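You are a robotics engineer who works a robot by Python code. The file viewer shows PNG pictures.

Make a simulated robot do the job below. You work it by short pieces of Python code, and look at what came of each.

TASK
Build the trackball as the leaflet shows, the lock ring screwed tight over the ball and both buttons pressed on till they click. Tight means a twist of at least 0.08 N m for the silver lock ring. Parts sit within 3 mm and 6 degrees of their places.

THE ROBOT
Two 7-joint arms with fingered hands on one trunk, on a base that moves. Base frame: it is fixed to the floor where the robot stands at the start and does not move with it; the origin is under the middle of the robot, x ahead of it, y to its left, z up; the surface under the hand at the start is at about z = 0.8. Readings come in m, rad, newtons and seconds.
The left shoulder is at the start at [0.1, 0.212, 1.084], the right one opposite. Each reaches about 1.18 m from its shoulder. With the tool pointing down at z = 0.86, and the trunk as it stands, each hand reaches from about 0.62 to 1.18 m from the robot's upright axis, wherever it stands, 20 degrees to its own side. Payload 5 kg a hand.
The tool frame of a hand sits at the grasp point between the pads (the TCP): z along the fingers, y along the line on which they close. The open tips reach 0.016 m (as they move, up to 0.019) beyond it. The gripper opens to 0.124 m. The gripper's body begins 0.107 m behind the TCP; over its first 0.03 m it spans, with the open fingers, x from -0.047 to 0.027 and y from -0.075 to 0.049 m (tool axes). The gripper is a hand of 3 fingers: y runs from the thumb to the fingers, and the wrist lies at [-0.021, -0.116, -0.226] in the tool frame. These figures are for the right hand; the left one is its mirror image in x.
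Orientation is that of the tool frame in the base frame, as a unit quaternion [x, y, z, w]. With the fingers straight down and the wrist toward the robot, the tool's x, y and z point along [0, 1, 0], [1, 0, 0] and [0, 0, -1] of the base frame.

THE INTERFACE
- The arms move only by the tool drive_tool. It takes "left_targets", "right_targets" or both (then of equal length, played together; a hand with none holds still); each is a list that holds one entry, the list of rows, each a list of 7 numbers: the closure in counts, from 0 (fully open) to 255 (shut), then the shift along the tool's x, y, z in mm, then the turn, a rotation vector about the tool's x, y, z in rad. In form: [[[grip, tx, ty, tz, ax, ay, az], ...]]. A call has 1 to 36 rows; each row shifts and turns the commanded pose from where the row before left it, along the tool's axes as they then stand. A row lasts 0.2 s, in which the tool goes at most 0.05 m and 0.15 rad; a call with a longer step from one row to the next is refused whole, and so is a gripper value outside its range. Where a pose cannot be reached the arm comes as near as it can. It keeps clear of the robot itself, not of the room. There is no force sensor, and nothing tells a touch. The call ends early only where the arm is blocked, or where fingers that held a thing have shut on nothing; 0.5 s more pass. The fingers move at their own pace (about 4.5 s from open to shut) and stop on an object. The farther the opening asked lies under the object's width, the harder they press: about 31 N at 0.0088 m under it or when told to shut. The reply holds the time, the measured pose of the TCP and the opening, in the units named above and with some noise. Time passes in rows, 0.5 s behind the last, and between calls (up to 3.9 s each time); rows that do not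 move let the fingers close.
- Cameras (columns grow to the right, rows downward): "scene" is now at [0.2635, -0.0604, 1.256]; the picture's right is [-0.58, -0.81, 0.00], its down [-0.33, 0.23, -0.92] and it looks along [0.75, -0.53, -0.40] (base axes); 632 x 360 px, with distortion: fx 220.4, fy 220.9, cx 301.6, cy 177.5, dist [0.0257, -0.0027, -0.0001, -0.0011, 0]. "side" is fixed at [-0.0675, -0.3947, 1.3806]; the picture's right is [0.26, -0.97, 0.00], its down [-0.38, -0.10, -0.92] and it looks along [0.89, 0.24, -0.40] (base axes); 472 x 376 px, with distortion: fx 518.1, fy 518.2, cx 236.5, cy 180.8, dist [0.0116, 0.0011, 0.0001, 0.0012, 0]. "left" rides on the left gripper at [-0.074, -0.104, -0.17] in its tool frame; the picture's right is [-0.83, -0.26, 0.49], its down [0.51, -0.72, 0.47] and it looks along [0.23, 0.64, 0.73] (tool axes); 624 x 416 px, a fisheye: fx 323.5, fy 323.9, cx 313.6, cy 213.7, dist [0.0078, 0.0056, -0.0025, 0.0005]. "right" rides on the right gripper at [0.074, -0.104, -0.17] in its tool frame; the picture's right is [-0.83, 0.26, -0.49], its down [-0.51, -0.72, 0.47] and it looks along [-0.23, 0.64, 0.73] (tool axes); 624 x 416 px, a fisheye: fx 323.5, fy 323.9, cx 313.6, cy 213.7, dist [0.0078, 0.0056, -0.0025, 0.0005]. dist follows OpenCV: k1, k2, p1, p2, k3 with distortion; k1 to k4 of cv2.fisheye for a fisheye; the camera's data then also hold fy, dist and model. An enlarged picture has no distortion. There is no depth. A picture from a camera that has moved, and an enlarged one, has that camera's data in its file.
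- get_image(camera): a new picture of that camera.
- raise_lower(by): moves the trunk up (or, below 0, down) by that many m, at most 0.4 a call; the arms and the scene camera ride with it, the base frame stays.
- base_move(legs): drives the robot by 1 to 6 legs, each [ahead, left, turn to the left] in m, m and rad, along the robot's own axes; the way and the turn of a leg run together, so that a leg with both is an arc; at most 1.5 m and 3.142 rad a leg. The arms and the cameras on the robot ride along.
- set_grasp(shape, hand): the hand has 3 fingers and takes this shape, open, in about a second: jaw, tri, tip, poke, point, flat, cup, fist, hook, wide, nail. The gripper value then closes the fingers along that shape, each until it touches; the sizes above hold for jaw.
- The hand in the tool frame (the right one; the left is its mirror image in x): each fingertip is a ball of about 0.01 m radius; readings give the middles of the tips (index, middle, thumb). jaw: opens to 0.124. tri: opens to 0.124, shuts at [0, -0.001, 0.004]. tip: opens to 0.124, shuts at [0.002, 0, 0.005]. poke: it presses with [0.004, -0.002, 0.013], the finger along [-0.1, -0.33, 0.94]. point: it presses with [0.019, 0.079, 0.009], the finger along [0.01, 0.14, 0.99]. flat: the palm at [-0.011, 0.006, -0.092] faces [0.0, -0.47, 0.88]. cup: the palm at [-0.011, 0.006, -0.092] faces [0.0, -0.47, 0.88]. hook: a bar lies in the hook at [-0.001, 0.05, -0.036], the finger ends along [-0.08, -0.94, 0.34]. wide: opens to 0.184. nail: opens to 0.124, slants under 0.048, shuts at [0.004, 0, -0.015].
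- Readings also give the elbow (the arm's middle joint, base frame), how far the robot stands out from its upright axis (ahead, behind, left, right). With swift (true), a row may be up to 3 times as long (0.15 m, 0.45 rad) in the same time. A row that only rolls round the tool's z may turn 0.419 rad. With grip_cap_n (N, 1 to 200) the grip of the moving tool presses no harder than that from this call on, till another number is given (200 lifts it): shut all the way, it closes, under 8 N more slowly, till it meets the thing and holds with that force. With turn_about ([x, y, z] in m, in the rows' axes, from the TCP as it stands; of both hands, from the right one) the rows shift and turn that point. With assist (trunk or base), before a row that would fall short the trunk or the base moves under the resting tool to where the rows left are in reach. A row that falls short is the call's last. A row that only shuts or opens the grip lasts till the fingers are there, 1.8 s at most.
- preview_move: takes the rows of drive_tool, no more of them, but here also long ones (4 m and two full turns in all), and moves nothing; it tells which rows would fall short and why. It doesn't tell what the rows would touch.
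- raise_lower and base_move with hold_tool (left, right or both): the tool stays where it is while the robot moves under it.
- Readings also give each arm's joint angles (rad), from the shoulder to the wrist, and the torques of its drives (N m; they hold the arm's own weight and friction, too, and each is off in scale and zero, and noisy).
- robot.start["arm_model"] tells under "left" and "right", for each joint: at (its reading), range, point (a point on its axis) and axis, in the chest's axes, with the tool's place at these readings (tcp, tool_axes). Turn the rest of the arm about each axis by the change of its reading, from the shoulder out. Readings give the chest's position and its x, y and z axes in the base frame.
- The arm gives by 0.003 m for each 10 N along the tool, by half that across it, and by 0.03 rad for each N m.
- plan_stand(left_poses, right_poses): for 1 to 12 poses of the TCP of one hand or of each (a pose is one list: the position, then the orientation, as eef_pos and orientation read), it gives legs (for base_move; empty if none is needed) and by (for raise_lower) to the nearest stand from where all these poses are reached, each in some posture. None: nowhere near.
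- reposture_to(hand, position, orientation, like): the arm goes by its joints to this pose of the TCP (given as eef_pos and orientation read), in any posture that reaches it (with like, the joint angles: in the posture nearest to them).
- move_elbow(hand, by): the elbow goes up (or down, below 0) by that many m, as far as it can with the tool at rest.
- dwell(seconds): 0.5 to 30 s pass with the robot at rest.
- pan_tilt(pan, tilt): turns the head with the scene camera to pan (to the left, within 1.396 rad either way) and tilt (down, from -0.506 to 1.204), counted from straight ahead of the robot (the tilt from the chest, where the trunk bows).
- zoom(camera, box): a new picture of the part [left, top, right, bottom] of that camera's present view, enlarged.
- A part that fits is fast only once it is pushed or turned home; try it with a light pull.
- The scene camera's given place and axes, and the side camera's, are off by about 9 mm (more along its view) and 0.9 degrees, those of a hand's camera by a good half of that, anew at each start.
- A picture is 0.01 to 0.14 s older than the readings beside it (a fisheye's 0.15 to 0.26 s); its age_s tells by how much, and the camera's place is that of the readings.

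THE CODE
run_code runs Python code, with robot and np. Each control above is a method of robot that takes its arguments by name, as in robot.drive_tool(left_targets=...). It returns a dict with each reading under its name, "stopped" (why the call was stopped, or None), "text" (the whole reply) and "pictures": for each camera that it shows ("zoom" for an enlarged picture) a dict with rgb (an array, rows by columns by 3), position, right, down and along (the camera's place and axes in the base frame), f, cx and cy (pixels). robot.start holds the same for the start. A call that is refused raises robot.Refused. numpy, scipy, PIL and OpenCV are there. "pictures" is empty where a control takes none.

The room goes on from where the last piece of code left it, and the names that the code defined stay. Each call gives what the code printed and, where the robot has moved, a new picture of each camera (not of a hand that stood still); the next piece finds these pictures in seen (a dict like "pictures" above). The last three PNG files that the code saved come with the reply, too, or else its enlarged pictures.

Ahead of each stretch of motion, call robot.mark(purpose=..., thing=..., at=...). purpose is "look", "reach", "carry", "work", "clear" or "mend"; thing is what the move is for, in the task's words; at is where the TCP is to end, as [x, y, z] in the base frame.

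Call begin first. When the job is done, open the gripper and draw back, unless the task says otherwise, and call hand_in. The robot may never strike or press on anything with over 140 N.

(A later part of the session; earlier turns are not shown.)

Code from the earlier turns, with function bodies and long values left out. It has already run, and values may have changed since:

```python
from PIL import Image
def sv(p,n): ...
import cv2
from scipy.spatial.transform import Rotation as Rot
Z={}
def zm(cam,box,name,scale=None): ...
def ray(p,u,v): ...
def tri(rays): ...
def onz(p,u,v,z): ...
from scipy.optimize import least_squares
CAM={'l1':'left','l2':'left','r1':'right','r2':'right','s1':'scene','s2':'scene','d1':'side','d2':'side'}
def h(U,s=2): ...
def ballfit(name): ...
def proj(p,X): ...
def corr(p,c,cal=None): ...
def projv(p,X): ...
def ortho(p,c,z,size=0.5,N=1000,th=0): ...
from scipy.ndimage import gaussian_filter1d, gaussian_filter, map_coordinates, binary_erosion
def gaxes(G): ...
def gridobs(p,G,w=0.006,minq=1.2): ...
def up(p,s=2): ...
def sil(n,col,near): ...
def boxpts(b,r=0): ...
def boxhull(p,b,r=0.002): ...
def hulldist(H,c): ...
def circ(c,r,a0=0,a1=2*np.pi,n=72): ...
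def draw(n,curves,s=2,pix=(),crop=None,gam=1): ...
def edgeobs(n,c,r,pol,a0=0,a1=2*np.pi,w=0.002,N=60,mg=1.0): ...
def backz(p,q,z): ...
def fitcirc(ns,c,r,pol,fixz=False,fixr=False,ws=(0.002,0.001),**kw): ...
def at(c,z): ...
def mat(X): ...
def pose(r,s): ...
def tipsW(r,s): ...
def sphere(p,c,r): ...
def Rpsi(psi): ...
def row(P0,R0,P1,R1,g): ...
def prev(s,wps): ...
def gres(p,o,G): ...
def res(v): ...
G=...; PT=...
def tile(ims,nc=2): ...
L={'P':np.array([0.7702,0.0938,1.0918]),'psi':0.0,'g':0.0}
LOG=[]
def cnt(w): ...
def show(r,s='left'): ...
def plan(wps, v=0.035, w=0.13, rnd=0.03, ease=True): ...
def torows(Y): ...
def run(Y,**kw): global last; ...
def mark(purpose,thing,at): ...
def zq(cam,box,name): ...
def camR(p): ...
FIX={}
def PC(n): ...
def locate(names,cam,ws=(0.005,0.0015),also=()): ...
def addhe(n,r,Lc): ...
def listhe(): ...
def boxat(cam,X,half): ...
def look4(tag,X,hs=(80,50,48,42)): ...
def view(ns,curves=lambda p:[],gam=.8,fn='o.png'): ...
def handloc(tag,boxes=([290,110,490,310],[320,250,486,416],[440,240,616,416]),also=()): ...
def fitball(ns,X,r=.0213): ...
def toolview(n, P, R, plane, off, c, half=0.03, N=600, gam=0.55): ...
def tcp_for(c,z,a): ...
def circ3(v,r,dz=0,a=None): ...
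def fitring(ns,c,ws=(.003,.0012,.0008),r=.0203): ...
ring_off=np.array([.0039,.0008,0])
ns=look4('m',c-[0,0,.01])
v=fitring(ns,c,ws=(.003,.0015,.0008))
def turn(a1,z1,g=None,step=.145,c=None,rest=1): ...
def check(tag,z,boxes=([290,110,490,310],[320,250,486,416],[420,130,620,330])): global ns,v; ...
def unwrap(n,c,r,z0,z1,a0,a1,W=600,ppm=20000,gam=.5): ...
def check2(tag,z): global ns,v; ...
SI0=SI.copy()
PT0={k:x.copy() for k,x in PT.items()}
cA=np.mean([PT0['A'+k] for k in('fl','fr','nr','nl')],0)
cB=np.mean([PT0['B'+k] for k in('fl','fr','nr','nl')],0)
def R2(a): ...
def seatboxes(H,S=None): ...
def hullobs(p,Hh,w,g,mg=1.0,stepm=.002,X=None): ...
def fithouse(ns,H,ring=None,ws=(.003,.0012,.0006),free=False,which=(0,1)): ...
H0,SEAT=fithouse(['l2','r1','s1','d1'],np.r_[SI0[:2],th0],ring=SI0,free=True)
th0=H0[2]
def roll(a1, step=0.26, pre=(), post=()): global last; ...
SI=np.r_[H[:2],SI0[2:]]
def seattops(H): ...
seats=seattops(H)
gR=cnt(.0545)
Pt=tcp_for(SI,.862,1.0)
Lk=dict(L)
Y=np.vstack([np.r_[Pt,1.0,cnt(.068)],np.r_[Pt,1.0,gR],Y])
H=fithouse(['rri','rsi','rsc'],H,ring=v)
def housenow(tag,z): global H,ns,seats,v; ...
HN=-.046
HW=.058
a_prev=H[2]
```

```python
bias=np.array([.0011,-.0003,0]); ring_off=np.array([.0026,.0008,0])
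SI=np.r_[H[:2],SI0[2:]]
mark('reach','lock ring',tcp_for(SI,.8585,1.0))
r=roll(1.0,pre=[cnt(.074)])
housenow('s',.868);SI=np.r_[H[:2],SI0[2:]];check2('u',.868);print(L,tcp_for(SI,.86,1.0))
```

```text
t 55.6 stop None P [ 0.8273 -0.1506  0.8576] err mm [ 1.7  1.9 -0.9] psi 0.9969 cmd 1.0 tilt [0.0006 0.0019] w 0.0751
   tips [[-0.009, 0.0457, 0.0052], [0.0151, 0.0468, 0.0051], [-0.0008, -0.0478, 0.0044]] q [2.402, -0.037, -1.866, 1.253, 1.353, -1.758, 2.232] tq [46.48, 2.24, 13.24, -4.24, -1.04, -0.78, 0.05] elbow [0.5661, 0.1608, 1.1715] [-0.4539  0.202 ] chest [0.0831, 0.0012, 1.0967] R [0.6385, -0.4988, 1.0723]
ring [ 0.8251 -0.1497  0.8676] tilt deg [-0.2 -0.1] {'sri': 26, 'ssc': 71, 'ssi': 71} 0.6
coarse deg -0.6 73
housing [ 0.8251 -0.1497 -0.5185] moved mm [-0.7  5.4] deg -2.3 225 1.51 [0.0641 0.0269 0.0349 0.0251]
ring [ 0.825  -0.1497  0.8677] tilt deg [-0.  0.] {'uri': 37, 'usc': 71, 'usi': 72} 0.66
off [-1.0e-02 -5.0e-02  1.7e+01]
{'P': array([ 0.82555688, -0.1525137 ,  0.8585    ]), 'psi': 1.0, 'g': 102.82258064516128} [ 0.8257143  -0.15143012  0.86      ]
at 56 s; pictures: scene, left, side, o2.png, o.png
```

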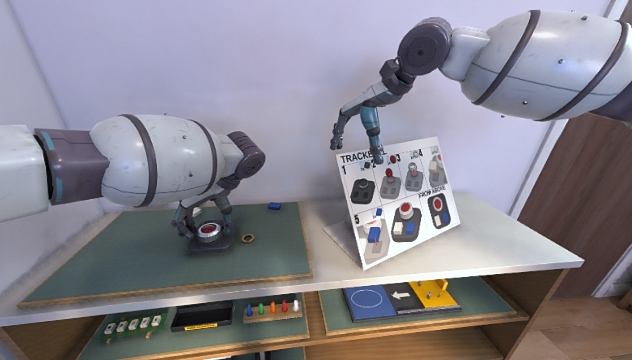

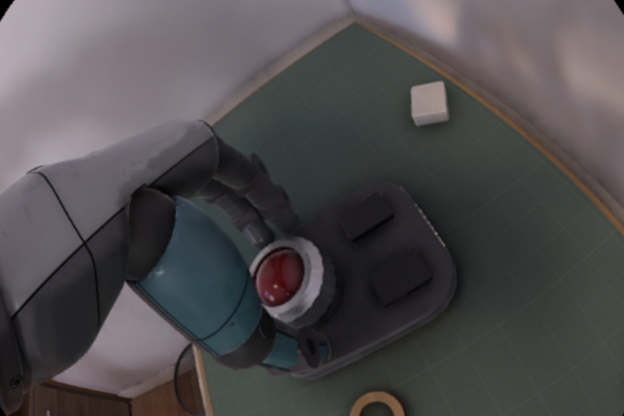

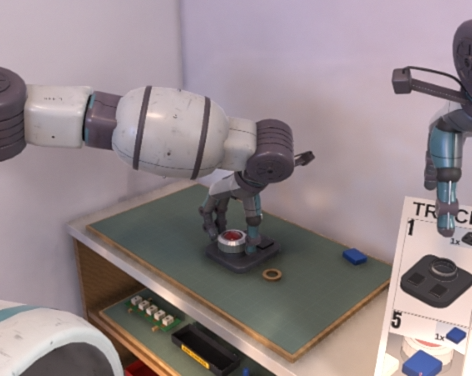

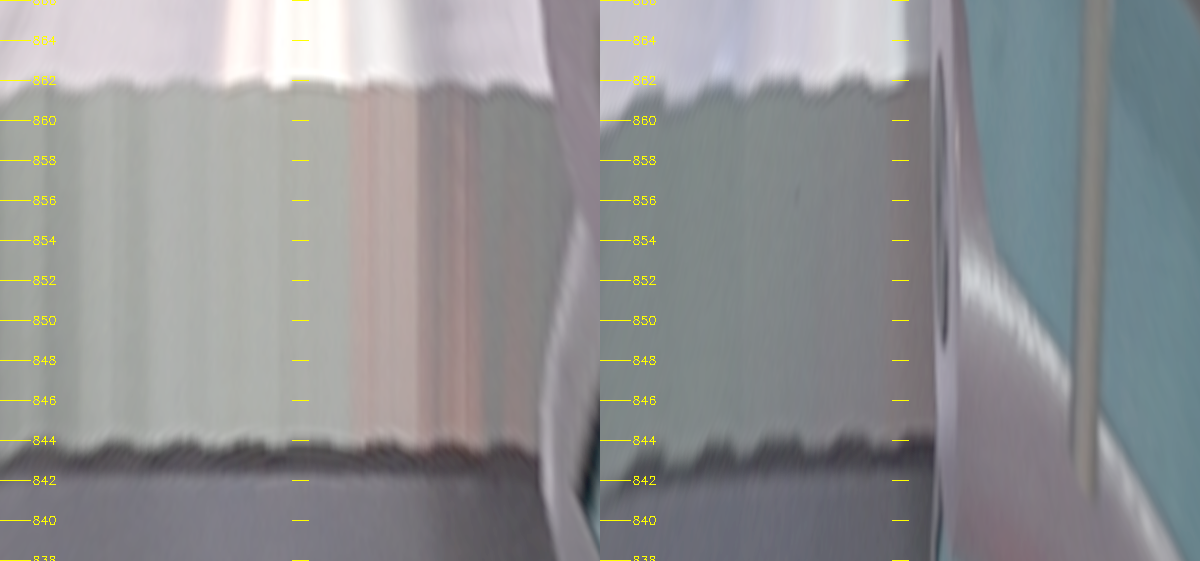

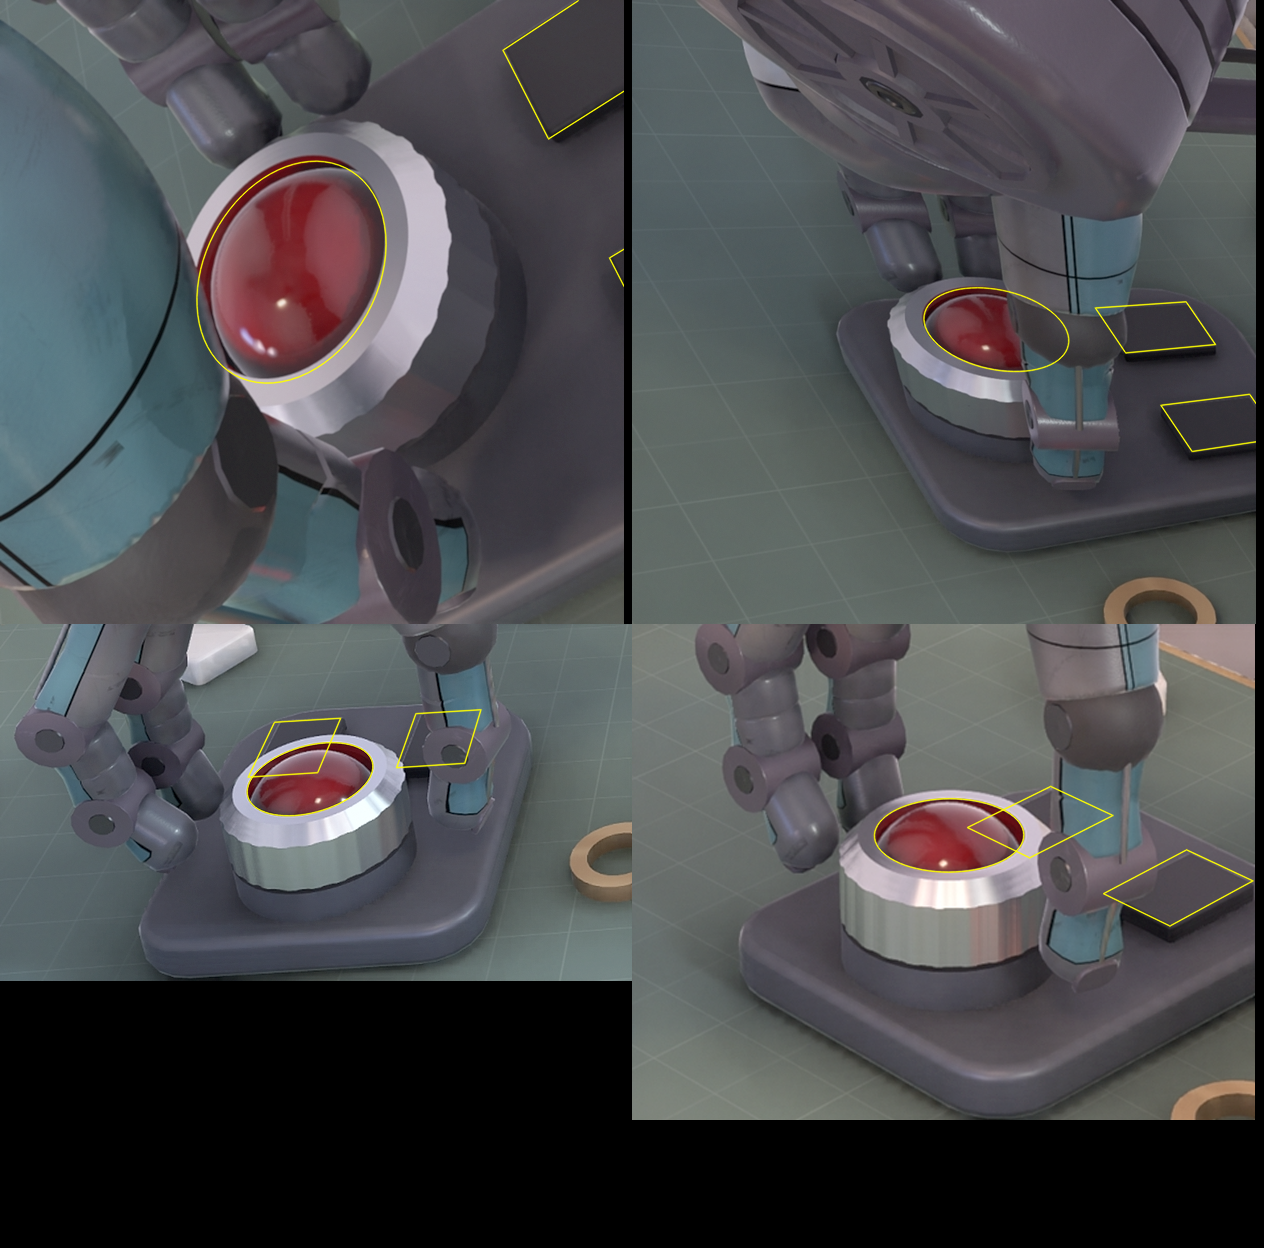

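```python
Tc=np.array([-.0828,-.1048,-.1646]);Rc0=Rot.from_rotvec([-.5535,-.8435,-2.5192]).as_matrix()
def toolcam(p):
    q=dict(p);q['position']=Tc.copy();q['right'],q['down'],q['along']=Rc0.T;return q
STR=[]
def flutes():
    p=robot.zoom(camera='left',box=[245,228,350,333])['pictures']['zoom'];q=toolcam(p)
    M=np.diag([1.,-1,-1])
    for k in('position','right','down','along'):q[k]=M@q[k]
    Z['fl']=q;CAM['fl']='left';FIX['fl']=np.zeros(6)
    u=fitring(['fl'],np.array([.003,-.001,.8672-L['P'][2]]),ws=(.004,.0015,.0008))
    a=np.linspace(1.9,4.5,900);dz=np.linspace(-.0035,-.0085,70)
    X=np.stack([circ3(u,.0295,d,a) for d in dz]);qq=projv(PC('fl'),X).astype(np.float32)
    im=cv2.remap(p['rgb'],qq[...,0],qq[...,1],cv2.INTER_CUBIC);cv2.putText(im,'%.2f'%L['psi'],(3,14),0,.5,(255,255,0),1);STR.append(im)
    Image.fromarray(np.vstack(STR)).save('o3.png')
Pt=tcp_for(SI,.8615,1.0)+[.001,.0005,0]
a_prev=H[2]
mark('work','lock ring',tcp_for(SI,.858,-1.5))
Lk=dict(L);L.update(P=Pt,g=gR);Y=turn(0.4,.8608,rest=0);L.update(Lk)
r=run(np.vstack([np.r_[Pt,1.0,cnt(.068)],np.r_[Pt,1.0,gR],Y]));housenow('s',.8675);flutes()
for a,z in((-0.55,.860),(-0.9,.8596),(-1.25,.8592)):
    if abs(H[2]-a_prev)>.06:break
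    r=run(turn(a,z,rest=0));housenow('s',.8672);flutes()
SIk=SI;SI=np.r_[H[:2],SI0[2:]];check2('u',.867);SI=SIk
```

```text
8 rows
t 58.3 stop None P [ 0.8254 -0.1498  0.8615] err mm [1.2 2.3 0.7] psi 0.397 cmd 0.4 tilt [-0.0006  0.0028] w 0.0552
   tips [[-0.0091, 0.0367, 0.0051], [0.0157, 0.0371, 0.0052], [0.0003, -0.0391, 0.004]] q [2.428, 0.119, -1.847, 1.496, 1.176, -1.478, 1.819] tq [44.63, 3.98, 13.88, -4.6, -1.43, -0.49, -0.02] elbow [0.5695, 0.2371, 1.1781] [-0.4887  0.2699] chest [0.0835, -0.0012, 1.0937] R [0.6384, -0.499, 1.0724]
ring [ 0.8248 -0.1496  0.8676] tilt deg [ 0.2 -0.1] {'sri': 31, 'ssc': 60, 'ssi': 33} 0.68
coarse deg -0.6 76
housing [ 0.8248 -0.1495 -0.5201] moved mm [-1.   5.5] deg -2.4 235 2.01 [0.0641 0.0269 0.0349 0.0251]
ring [0.0019 0.0001 0.0068] tilt deg [0.  0.2] {'fl': 68} 0.1
9 rows
t 60.7 stop None P [ 0.8253 -0.1492  0.8605] err mm [3.4 2.  0.5] psi -0.5558 cmd -0.55 tilt [0.0008 0.0027] w 0.0541
   tips [[-0.0091, 0.0367, 0.0051], [0.017, 0.0365, 0.0061], [-0.0004, -0.038, 0.0041]] q [2.384, 0.318, -1.812, 1.587, 1.246, -0.92, 0.887] tq [44.89, 1.58, 16.8, -3.6, -0.75, 0.97, -0.04] elbow [0.5593, 0.3261, 1.1592] [-0.5417  0.3422] chest [0.0819, 0.0003, 1.0959] R [0.6382, -0.4989, 1.0725]
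ring [ 0.8251 -0.149   0.8675] tilt deg [-0. -0.] {'sri': 71, 'ssc': 36, 'ssi': 70} 0.47
coarse deg -1.3 76
housing [ 0.825 -0.149 -0.548] moved mm [-0.7  6. ] deg -4.0 262 0.59 [0.0641 0.0269 0.0349 0.0251]
ring [ 0.0019 -0.      0.0079] tilt deg [0. 0.] {'fl': 65} 0.03
4 rows
t 61.8 stop None P [ 0.8252 -0.1491  0.8607] err mm [3.8 1.2 1.1] psi -0.9026 cmd -0.9 tilt [-0.0025  0.0012] w 0.0544
   tips [[-0.0091, 0.0367, 0.0051], [0.0159, 0.0365, 0.0054], [0.0004, -0.0389, 0.0035]] q [2.334, 0.347, -1.751, 1.52, 1.494, -0.822, 0.346] tq [45.75, 0.11, 17.84, -3.05, -0.37, 1.95, 0.17] elbow [0.5571, 0.3401, 1.1371] [-0.5506  0.3532] chest [0.0819, 0.0001, 1.0962] R [0.6383, -0.4988, 1.0726]
ring [ 0.8247 -0.1491  0.8676] tilt deg [-0.1  0. ] {'sri': 71, 'ssc': 63, 'ssi': 72} 0.62
coarse deg -1.2 73
housing [ 0.8248 -0.1492 -0.5436] moved mm [-1.   5.8] deg -3.8 261 0.75 [0.0641 0.0269 0.0349 0.0251]
ring [ 0.002  -0.      0.0074] tilt deg [0.1 0.1] {'fl': 68} 0.02
4 rows
t 63.1 stop None P [ 0.8226 -0.1498  0.8605] err mm [ 1.4 -0.4  1.3] psi -1.2533 cmd -1.25 tilt [0.0036 0.0026] w 0.0543
   tips [[-0.0076, 0.0366, 0.0042], [0.0159, 0.0365, 0.0054], [-0.0001, -0.0376, 0.0047]] q [2.25, 0.337, -1.635, 1.405, 1.763, -0.901, -0.241] tq [47.36, -0.84, 16.7, -1.96, 0.4, 1.33, -0.03] elbow [0.5632, 0.3336, 1.1047] [-0.542   0.3506] chest [0.082, 0.0001, 1.0963] R [0.6385, -0.4988, 1.0725]
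ring [ 0.8251 -0.149   0.8672] tilt deg [-0.1 -0.1] {'sri': 71, 'ssc': 71, 'ssi': 71} 0.71
coarse deg -1.5 75
housing [ 0.8251 -0.149  -0.5157] moved mm [-0.7  6.1] deg -2.2 187 2.05 [0.0641 0.0269 0.0349 0.0251]
ring [ 0.0024 -0.0002  0.0072] tilt deg [-0.   0.1] {'fl': 64} 0.03
ring [ 0.8252 -0.149   0.8672] tilt deg [-0.1 -0.1] {'uri': 72, 'usc': 71, 'usi': 72} 0.71
off [ 0.12 -0.   16.48]
at 63 s; pictures: scene, left, side, o3.png, o2.png, o.png
```

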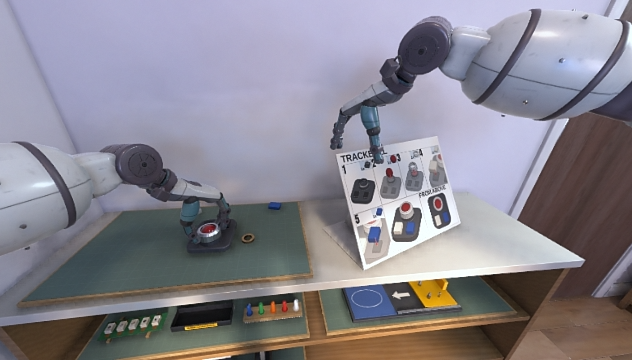

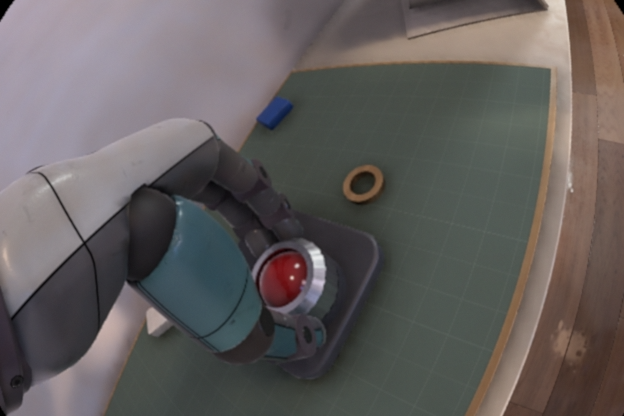

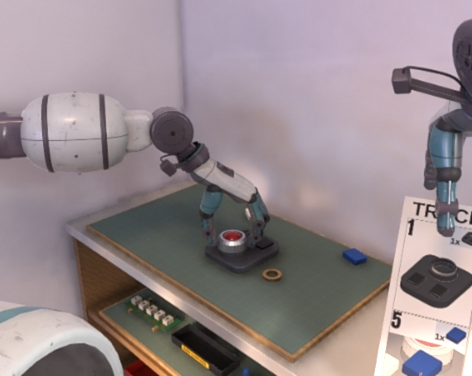

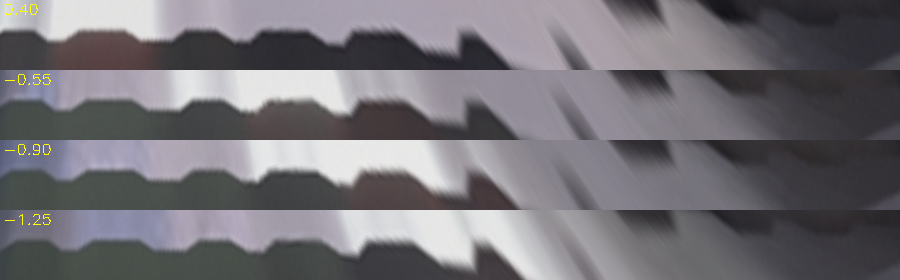

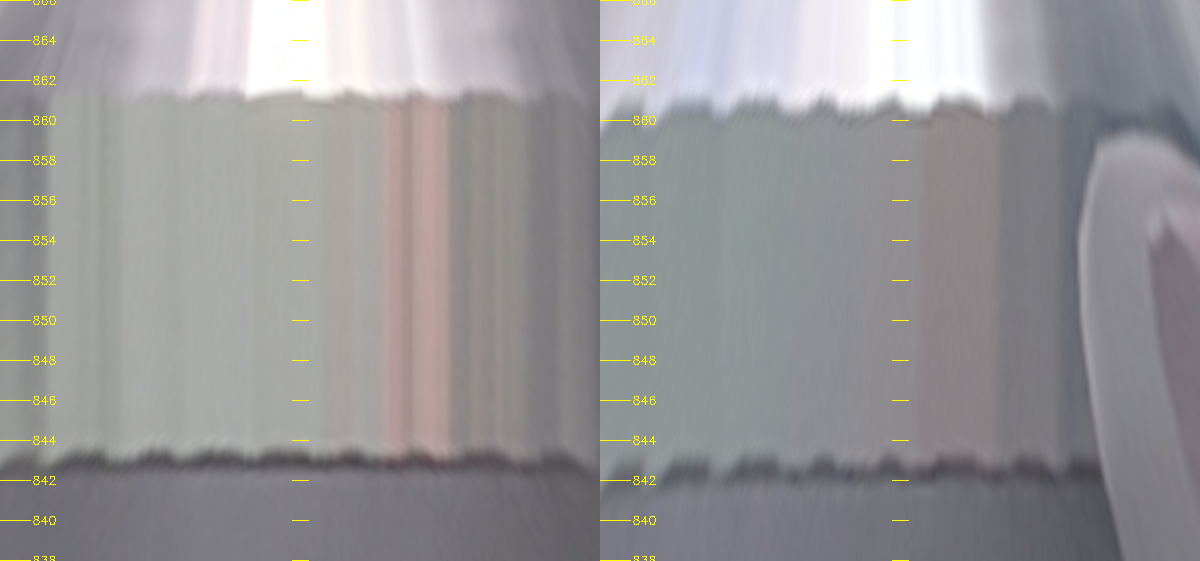

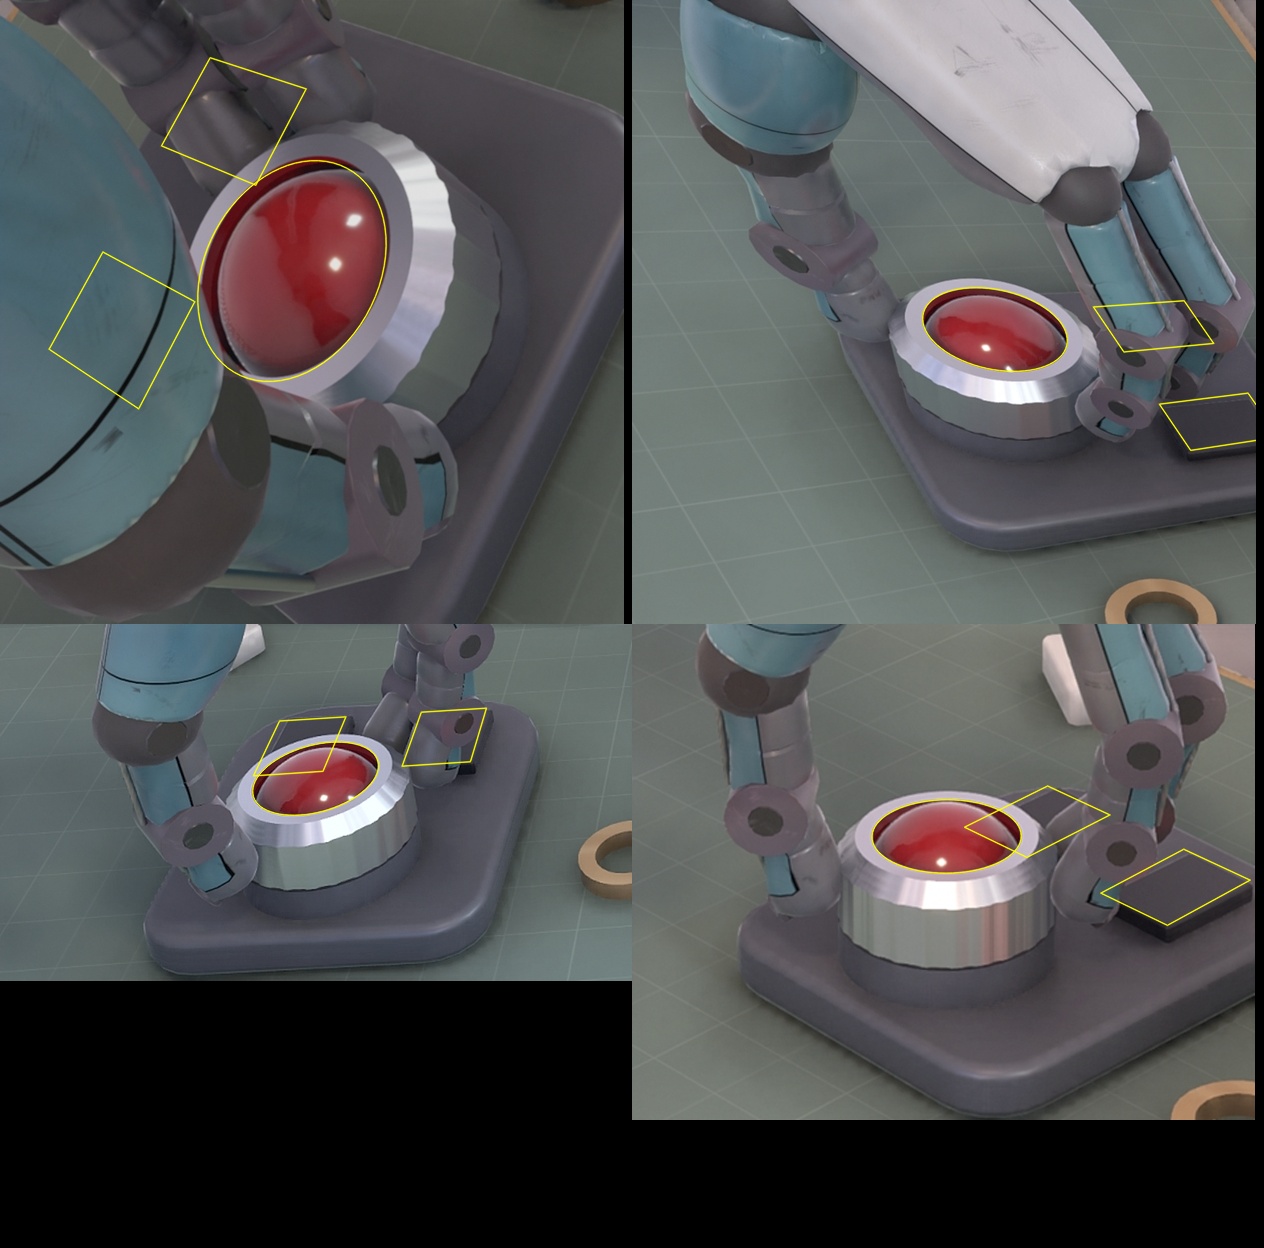

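```python
import inspect
_fh=fithouse
def fithouse(ns,H,ring=None,ws=(.003,.0012,.0006),**k):
    if ws==(.0015,.0008): H=np.array(H)-[0,0,.045]; ws=(.002,.001)
    return _fh(ns,H,ring=ring,ws=ws,**k)
housenow('s',.8672);a_prev=H[2]
r=run(turn(-1.55,.8578,rest=0));housenow('s',.867);flutes()
SIk=SI;SI=np.r_[H[:2],SI0[2:]];check2('u',.867);SI=SIk
```

```text
ring [ 0.8251 -0.149   0.8673] tilt deg [-0.1 -0.1] {'sri': 71, 'ssc': 71, 'ssi': 72} 0.5
coarse deg -1.0 73
housing [ 0.8251 -0.149  -0.5498] moved mm [-0.7  6.1] deg -4.1 237 0.77 [0.0641 0.0269 0.0349 0.0251]
4 rows
t 64.4 stop None P [ 0.8232 -0.1472  0.8582] err mm [1.9 1.4 0.4] psi -1.5548 cmd -1.55 tilt [-0.     0.002] w 0.0545
   tips [[-0.0076, 0.0366, 0.0042], [0.0159, 0.0365, 0.0054], [-0.0001, -0.0376, 0.0047]] q [2.185, 0.293, -1.538, 1.276, 1.927, -1.061, -0.668] tq [47.91, -1.04, 14.39, 0.23, 0.63, 0.75, 0.04] elbow [0.5637, 0.3151, 1.0758] [-0.5324  0.3348] chest [0.082, -0.0, 1.096] R [0.6383, -0.4989, 1.0725]
ring [ 0.825  -0.149   0.8672] tilt deg [-0.1 -0.1] {'sri': 58, 'ssc': 71, 'ssi': 72} 0.52
coarse deg -1.3 72
housing [ 0.8251 -0.149  -0.551 ] moved mm [-0.7  6. ] deg -4.2 228 0.96 [0.0641 0.0269 0.0349 0.0251]
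ring [ 0.0021 -0.0003  0.0091] tilt deg [-0.   0.1] {'fl': 63} 0.07
ring [ 0.825  -0.149   0.8671] tilt deg [-0. -0.] {'uri': 58, 'usc': 71, 'usi': 70} 0.5
off [-0.04  0.02 16.43]
at 64 s; pictures: scene, left, side, o3.png, o2.png, o.png
```

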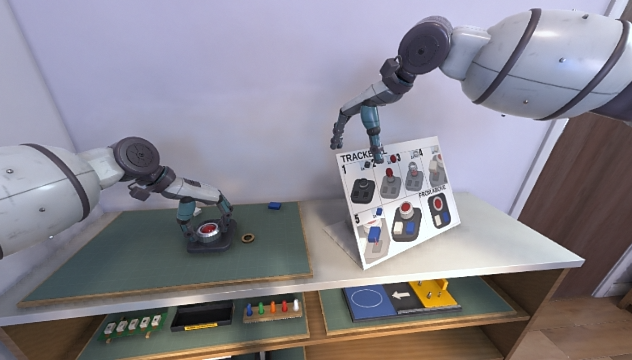

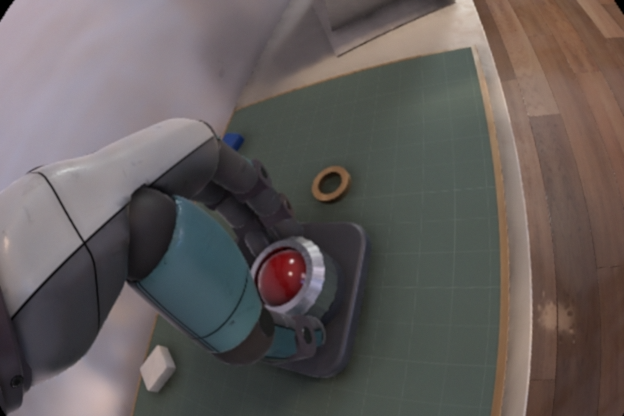

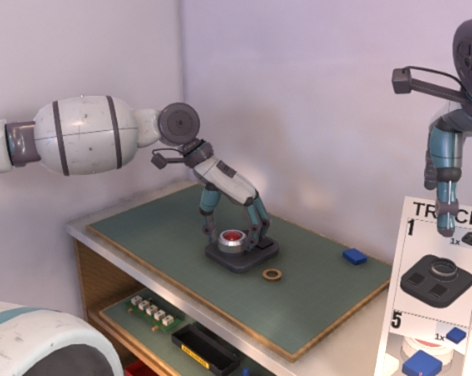

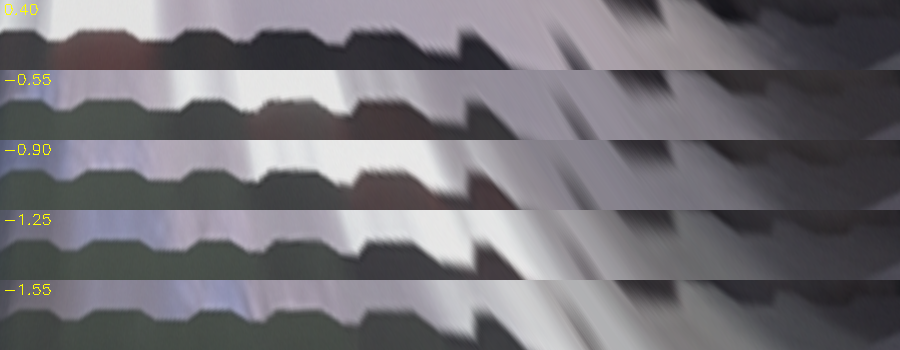

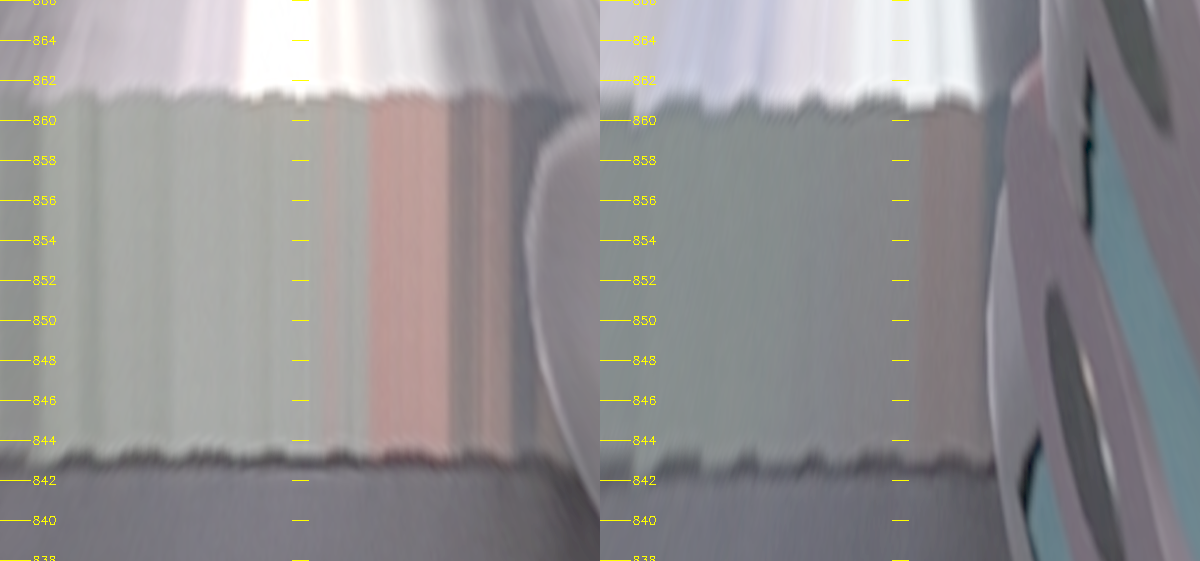

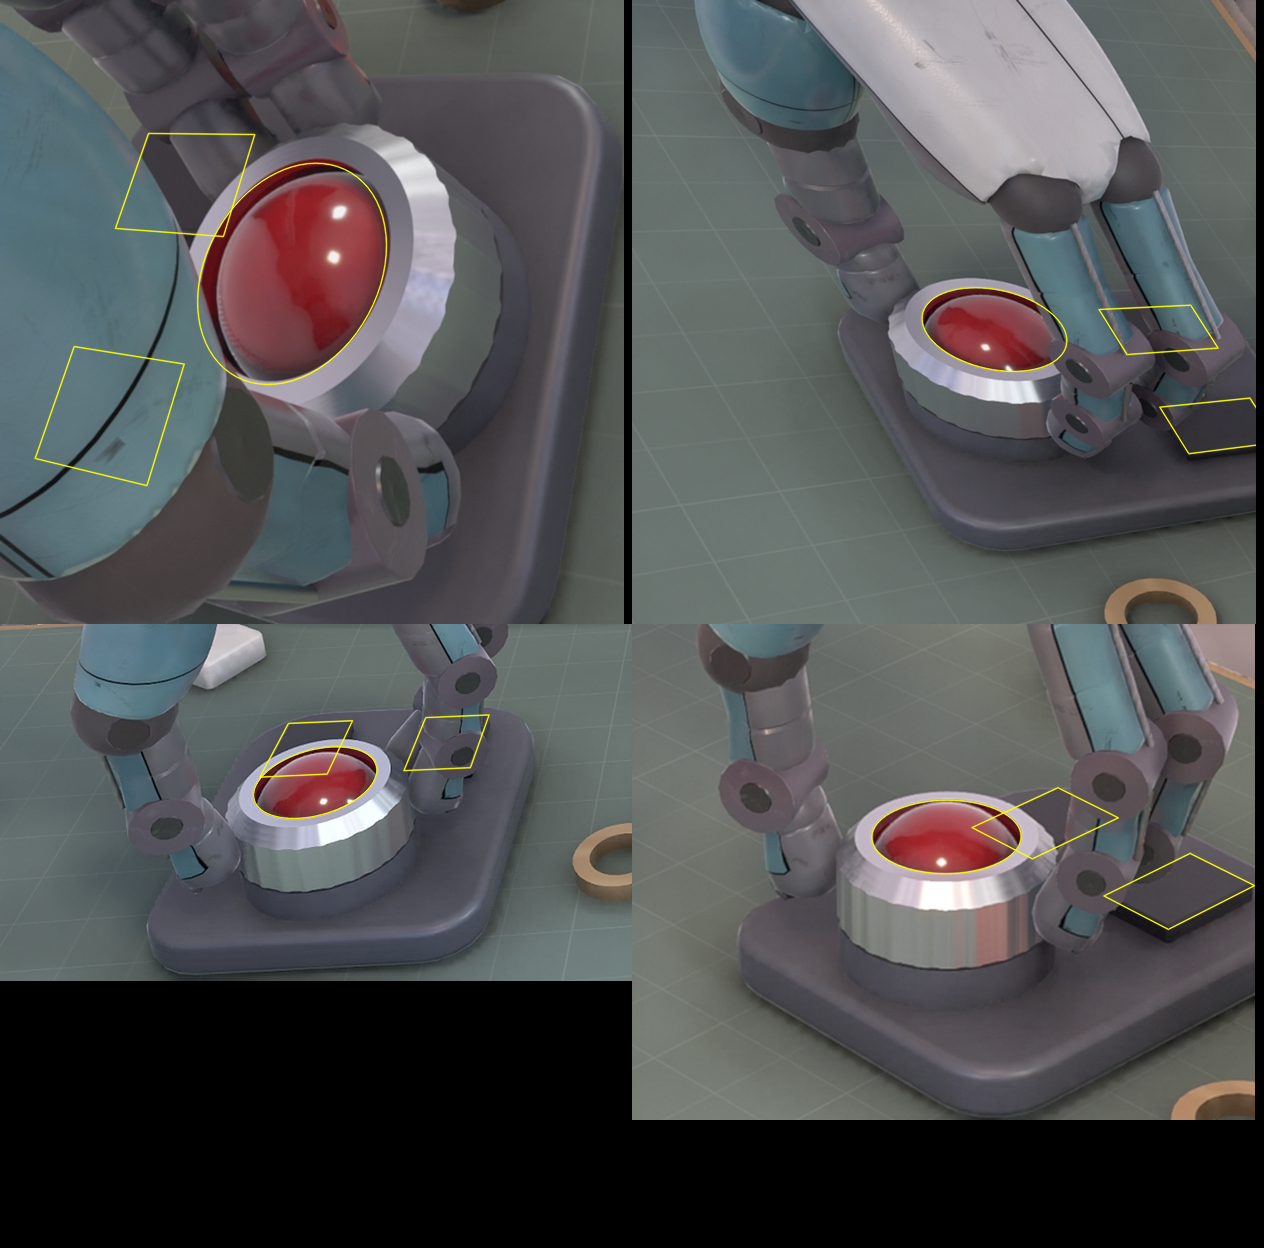

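```python
gT=cnt(.0505)
mark('work','lock ring',tcp_for(SI,.856,-2.3))
Y=np.vstack([np.r_[L['P'],L['psi'],gT],turn(-1.9,.8562,g=gT,rest=0)])
r=run(Y);housenow('s',.867);flutes()
if abs(H[2]-a_prev)<.04:
    r=run(turn(-2.2,.8558,rest=0));housenow('s',.867);flutes()
SIk=SI;SI=np.r_[H[:2],SI0[2:]];check2('u',.867);SI=SIk
```

```text
5 rows
t 66.1 stop None P [ 0.8238 -0.1476  0.8585] err mm [2.  0.2 2.3] psi -1.9044 cmd -1.9 tilt [-0.002   0.0003] w 0.0525
   tips [[-0.0084, 0.0356, 0.0046], [0.0153, 0.0364, 0.0052], [-0.0002, -0.0364, 0.0041]] q [2.15, 0.204, -1.468, 1.094, 2.046, -1.299, -1.084] tq [48.19, -2.07, 12.45, 1.36, 1.0, 0.41, 0.09] elbow [0.5767, 0.2739, 1.0617] [-0.5007  0.3054] chest [0.0835, -0.0003, 1.0958] R [0.6382, -0.4987, 1.0726]
ring [ 0.8248 -0.1489  0.8672] tilt deg [-0.  -0.1] {'sri': 35, 'ssc': 71, 'ssi': 72} 0.59
coarse deg -1.3 74
housing [ 0.8248 -0.1489 -0.5482] moved mm [-1.   6.2] deg -4.0 235 1.2 [0.0641 0.0269 0.0349 0.0251]
ring [ 0.0021 -0.0004  0.0093] tilt deg [ 0.1 -0. ] {'fl': 63} 0.11
4 rows
t 67.2 stop None P [ 0.824  -0.1477  0.8583] err mm [ 1.7 -0.5  2.5] psi -2.2054 cmd -2.2 tilt [-0.0019  0.0006] w 0.0525
   tips [[-0.0086, 0.0358, 0.0052], [0.0151, 0.0373, 0.0052], [-0.0002, -0.0364, 0.0041]] q [2.152, 0.11, -1.452, 0.922, 2.098, -1.513, -1.4] tq [48.08, -1.32, 12.21, 2.91, 1.39, 0.51, 0.08] elbow [0.5789, 0.2289, 1.0622] [-0.4765  0.2674] chest [0.0841, 0.0009, 1.0955] R [0.6383, -0.499, 1.0725]
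ring [ 0.825  -0.1489  0.8669] tilt deg [-0.1 -0. ] {'sri': 28, 'ssc': 72, 'ssi': 44} 0.6
coarse deg -1.2 77
housing [ 0.825  -0.1489 -0.5522] moved mm [-0.7  6.1] deg -4.3 254 0.95 [0.0641 0.0269 0.0349 0.0251]
ring [ 0.0026 -0.0004  0.0095] tilt deg [0.3 0.4] {'fl': 61} 0.04
ring [ 0.825  -0.149   0.8669] tilt deg [0.1 0.1] {'uri': 27, 'usc': 72, 'usi': 44} 0.76
off [-0.06 -0.07 16.22]
at 67 s; pictures: scene, left, side, o3.png, o2.png, o.png
```

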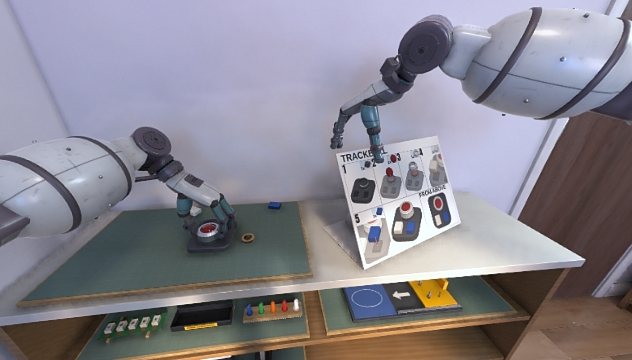

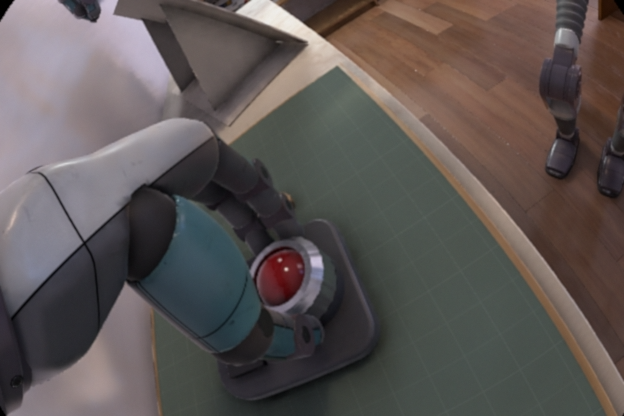

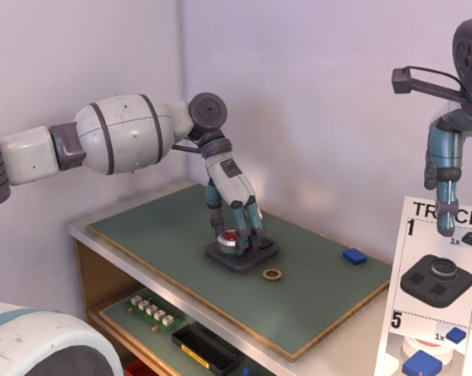

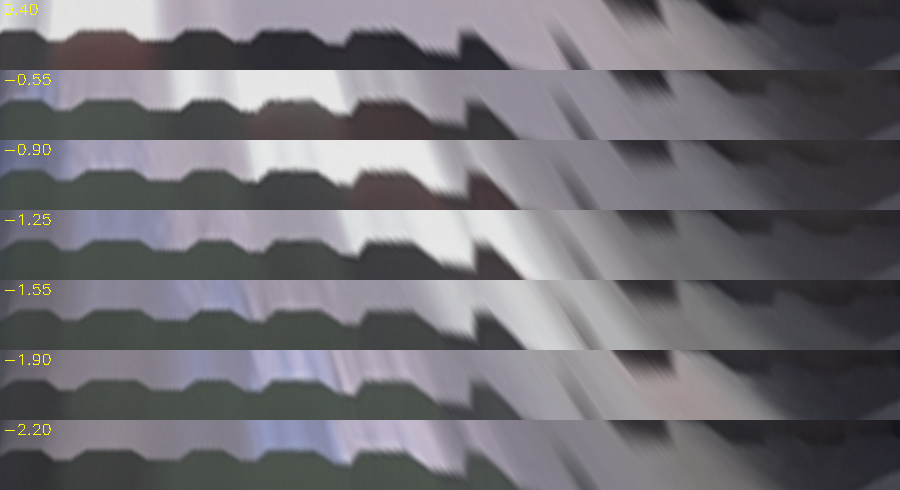

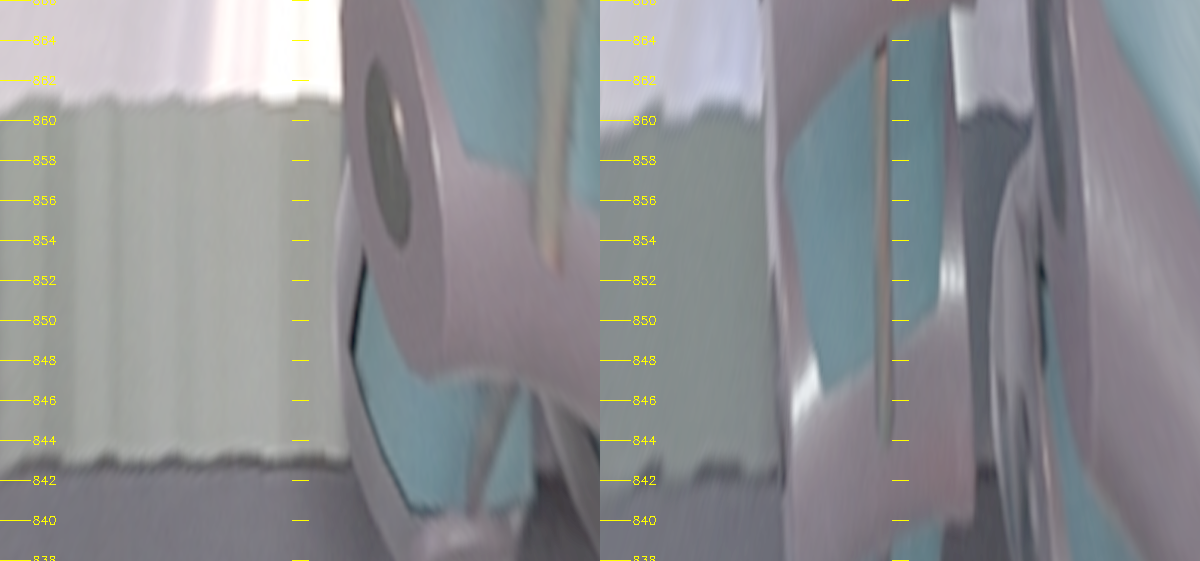

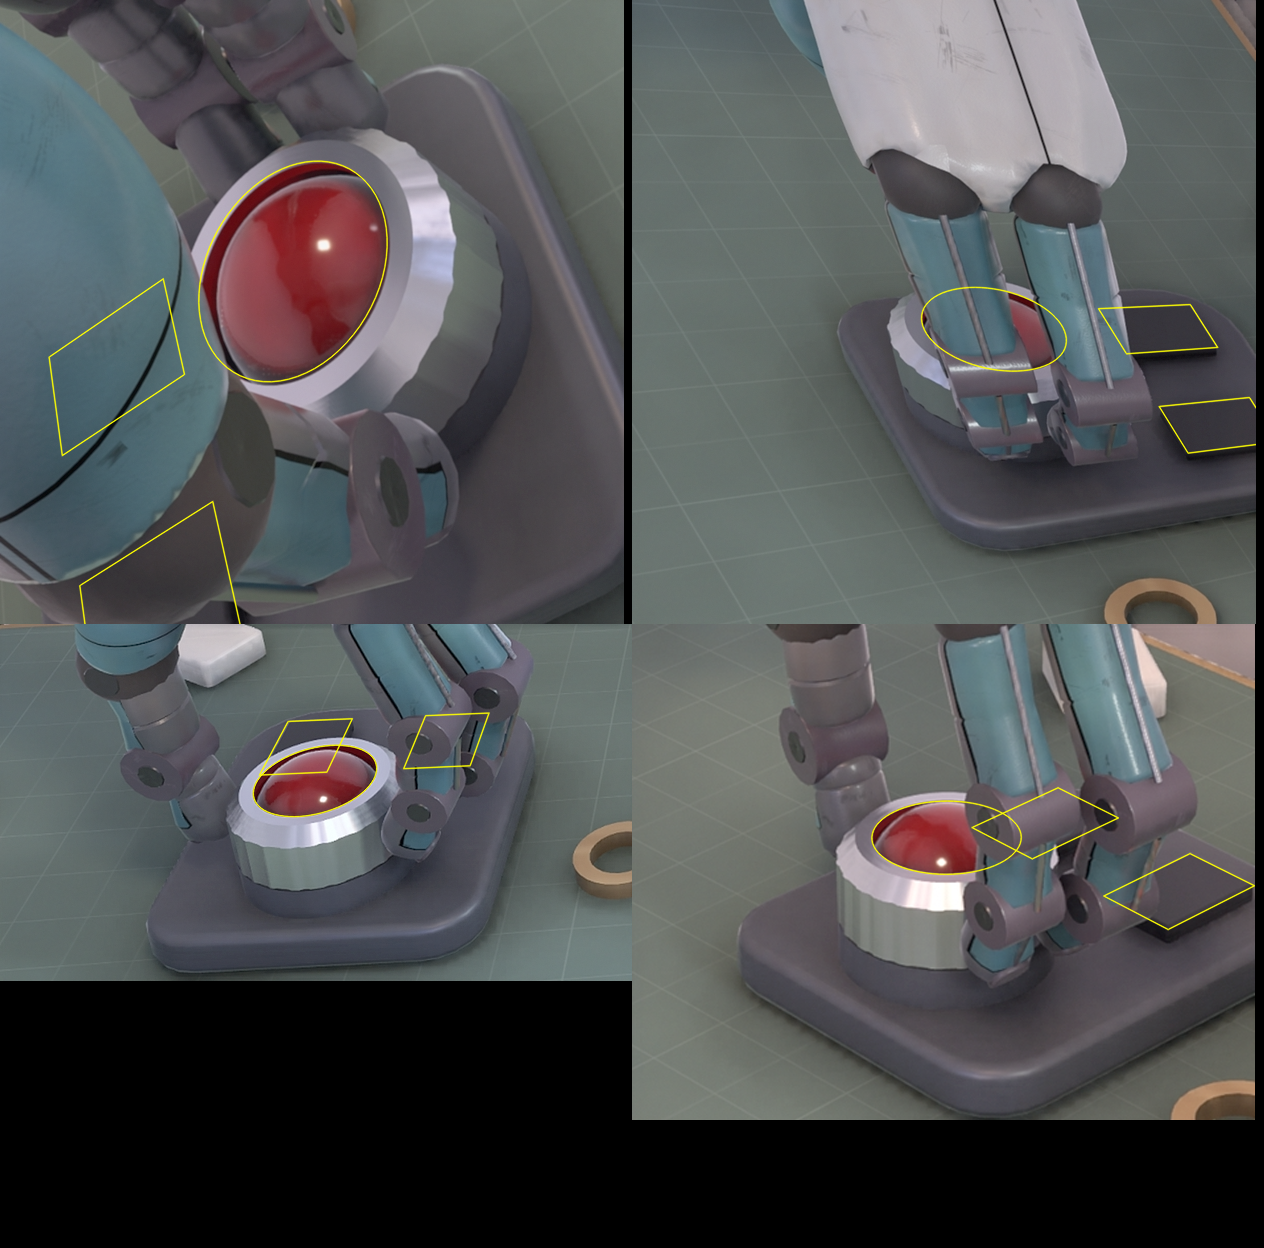

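```python
mark('work','lock ring',tcp_for(SI,.8555,-2.55))
r=run(turn(-2.55,.8555,rest=0));housenow('s',.867);flutes()
SIk=SI;SI=np.r_[H[:2],SI0[2:]];check2('u',.867);SI=SIk
```

```text
4 rows
t 68.4 stop None P [ 0.8248 -0.1454  0.8585] err mm [1.6 1.3 3. ] psi -2.5562 cmd -2.55 tilt [0.0037 0.0026] w 0.0531
   tips [[-0.0081, 0.0366, 0.0053], [0.015, 0.0355, 0.0044], [-0.0011, -0.0364, 0.0021]] q [2.168, -0.024, -1.463, 0.698, 2.094, -1.761, -1.763] tq [49.24, -1.53, 9.2, 1.58, 1.29, -0.59, 0.04] elbow [0.5794, 0.1656, 1.0681] [-0.4447  0.2127] chest [0.0841, 0.0011, 1.096] R [0.6382, -0.4989, 1.0725]
ring [ 0.825  -0.1489  0.8668] tilt deg [-0.1 -0.1] {'sri': 28, 'ssc': 51, 'ssi': 43} 0.54
coarse deg -1.4 75
housing [ 0.825  -0.1489 -0.5461] moved mm [-0.8  6.1] deg -3.9 288 0.73 [0.0641 0.0269 0.0349 0.0251]
ring [0.0019 0.     0.0095] tilt deg [0.2 0.3] {'fl': 60} 0.04
ring [ 0.825  -0.1489  0.8668] tilt deg [-0.2 -0. ] {'uri': 22, 'usc': 51, 'usi': 45} 0.72
off [ 1.000e-02 -3.000e-02  1.608e+01]
at 68 s; pictures: scene, left, side, o3.png, o2.png, o.png
```

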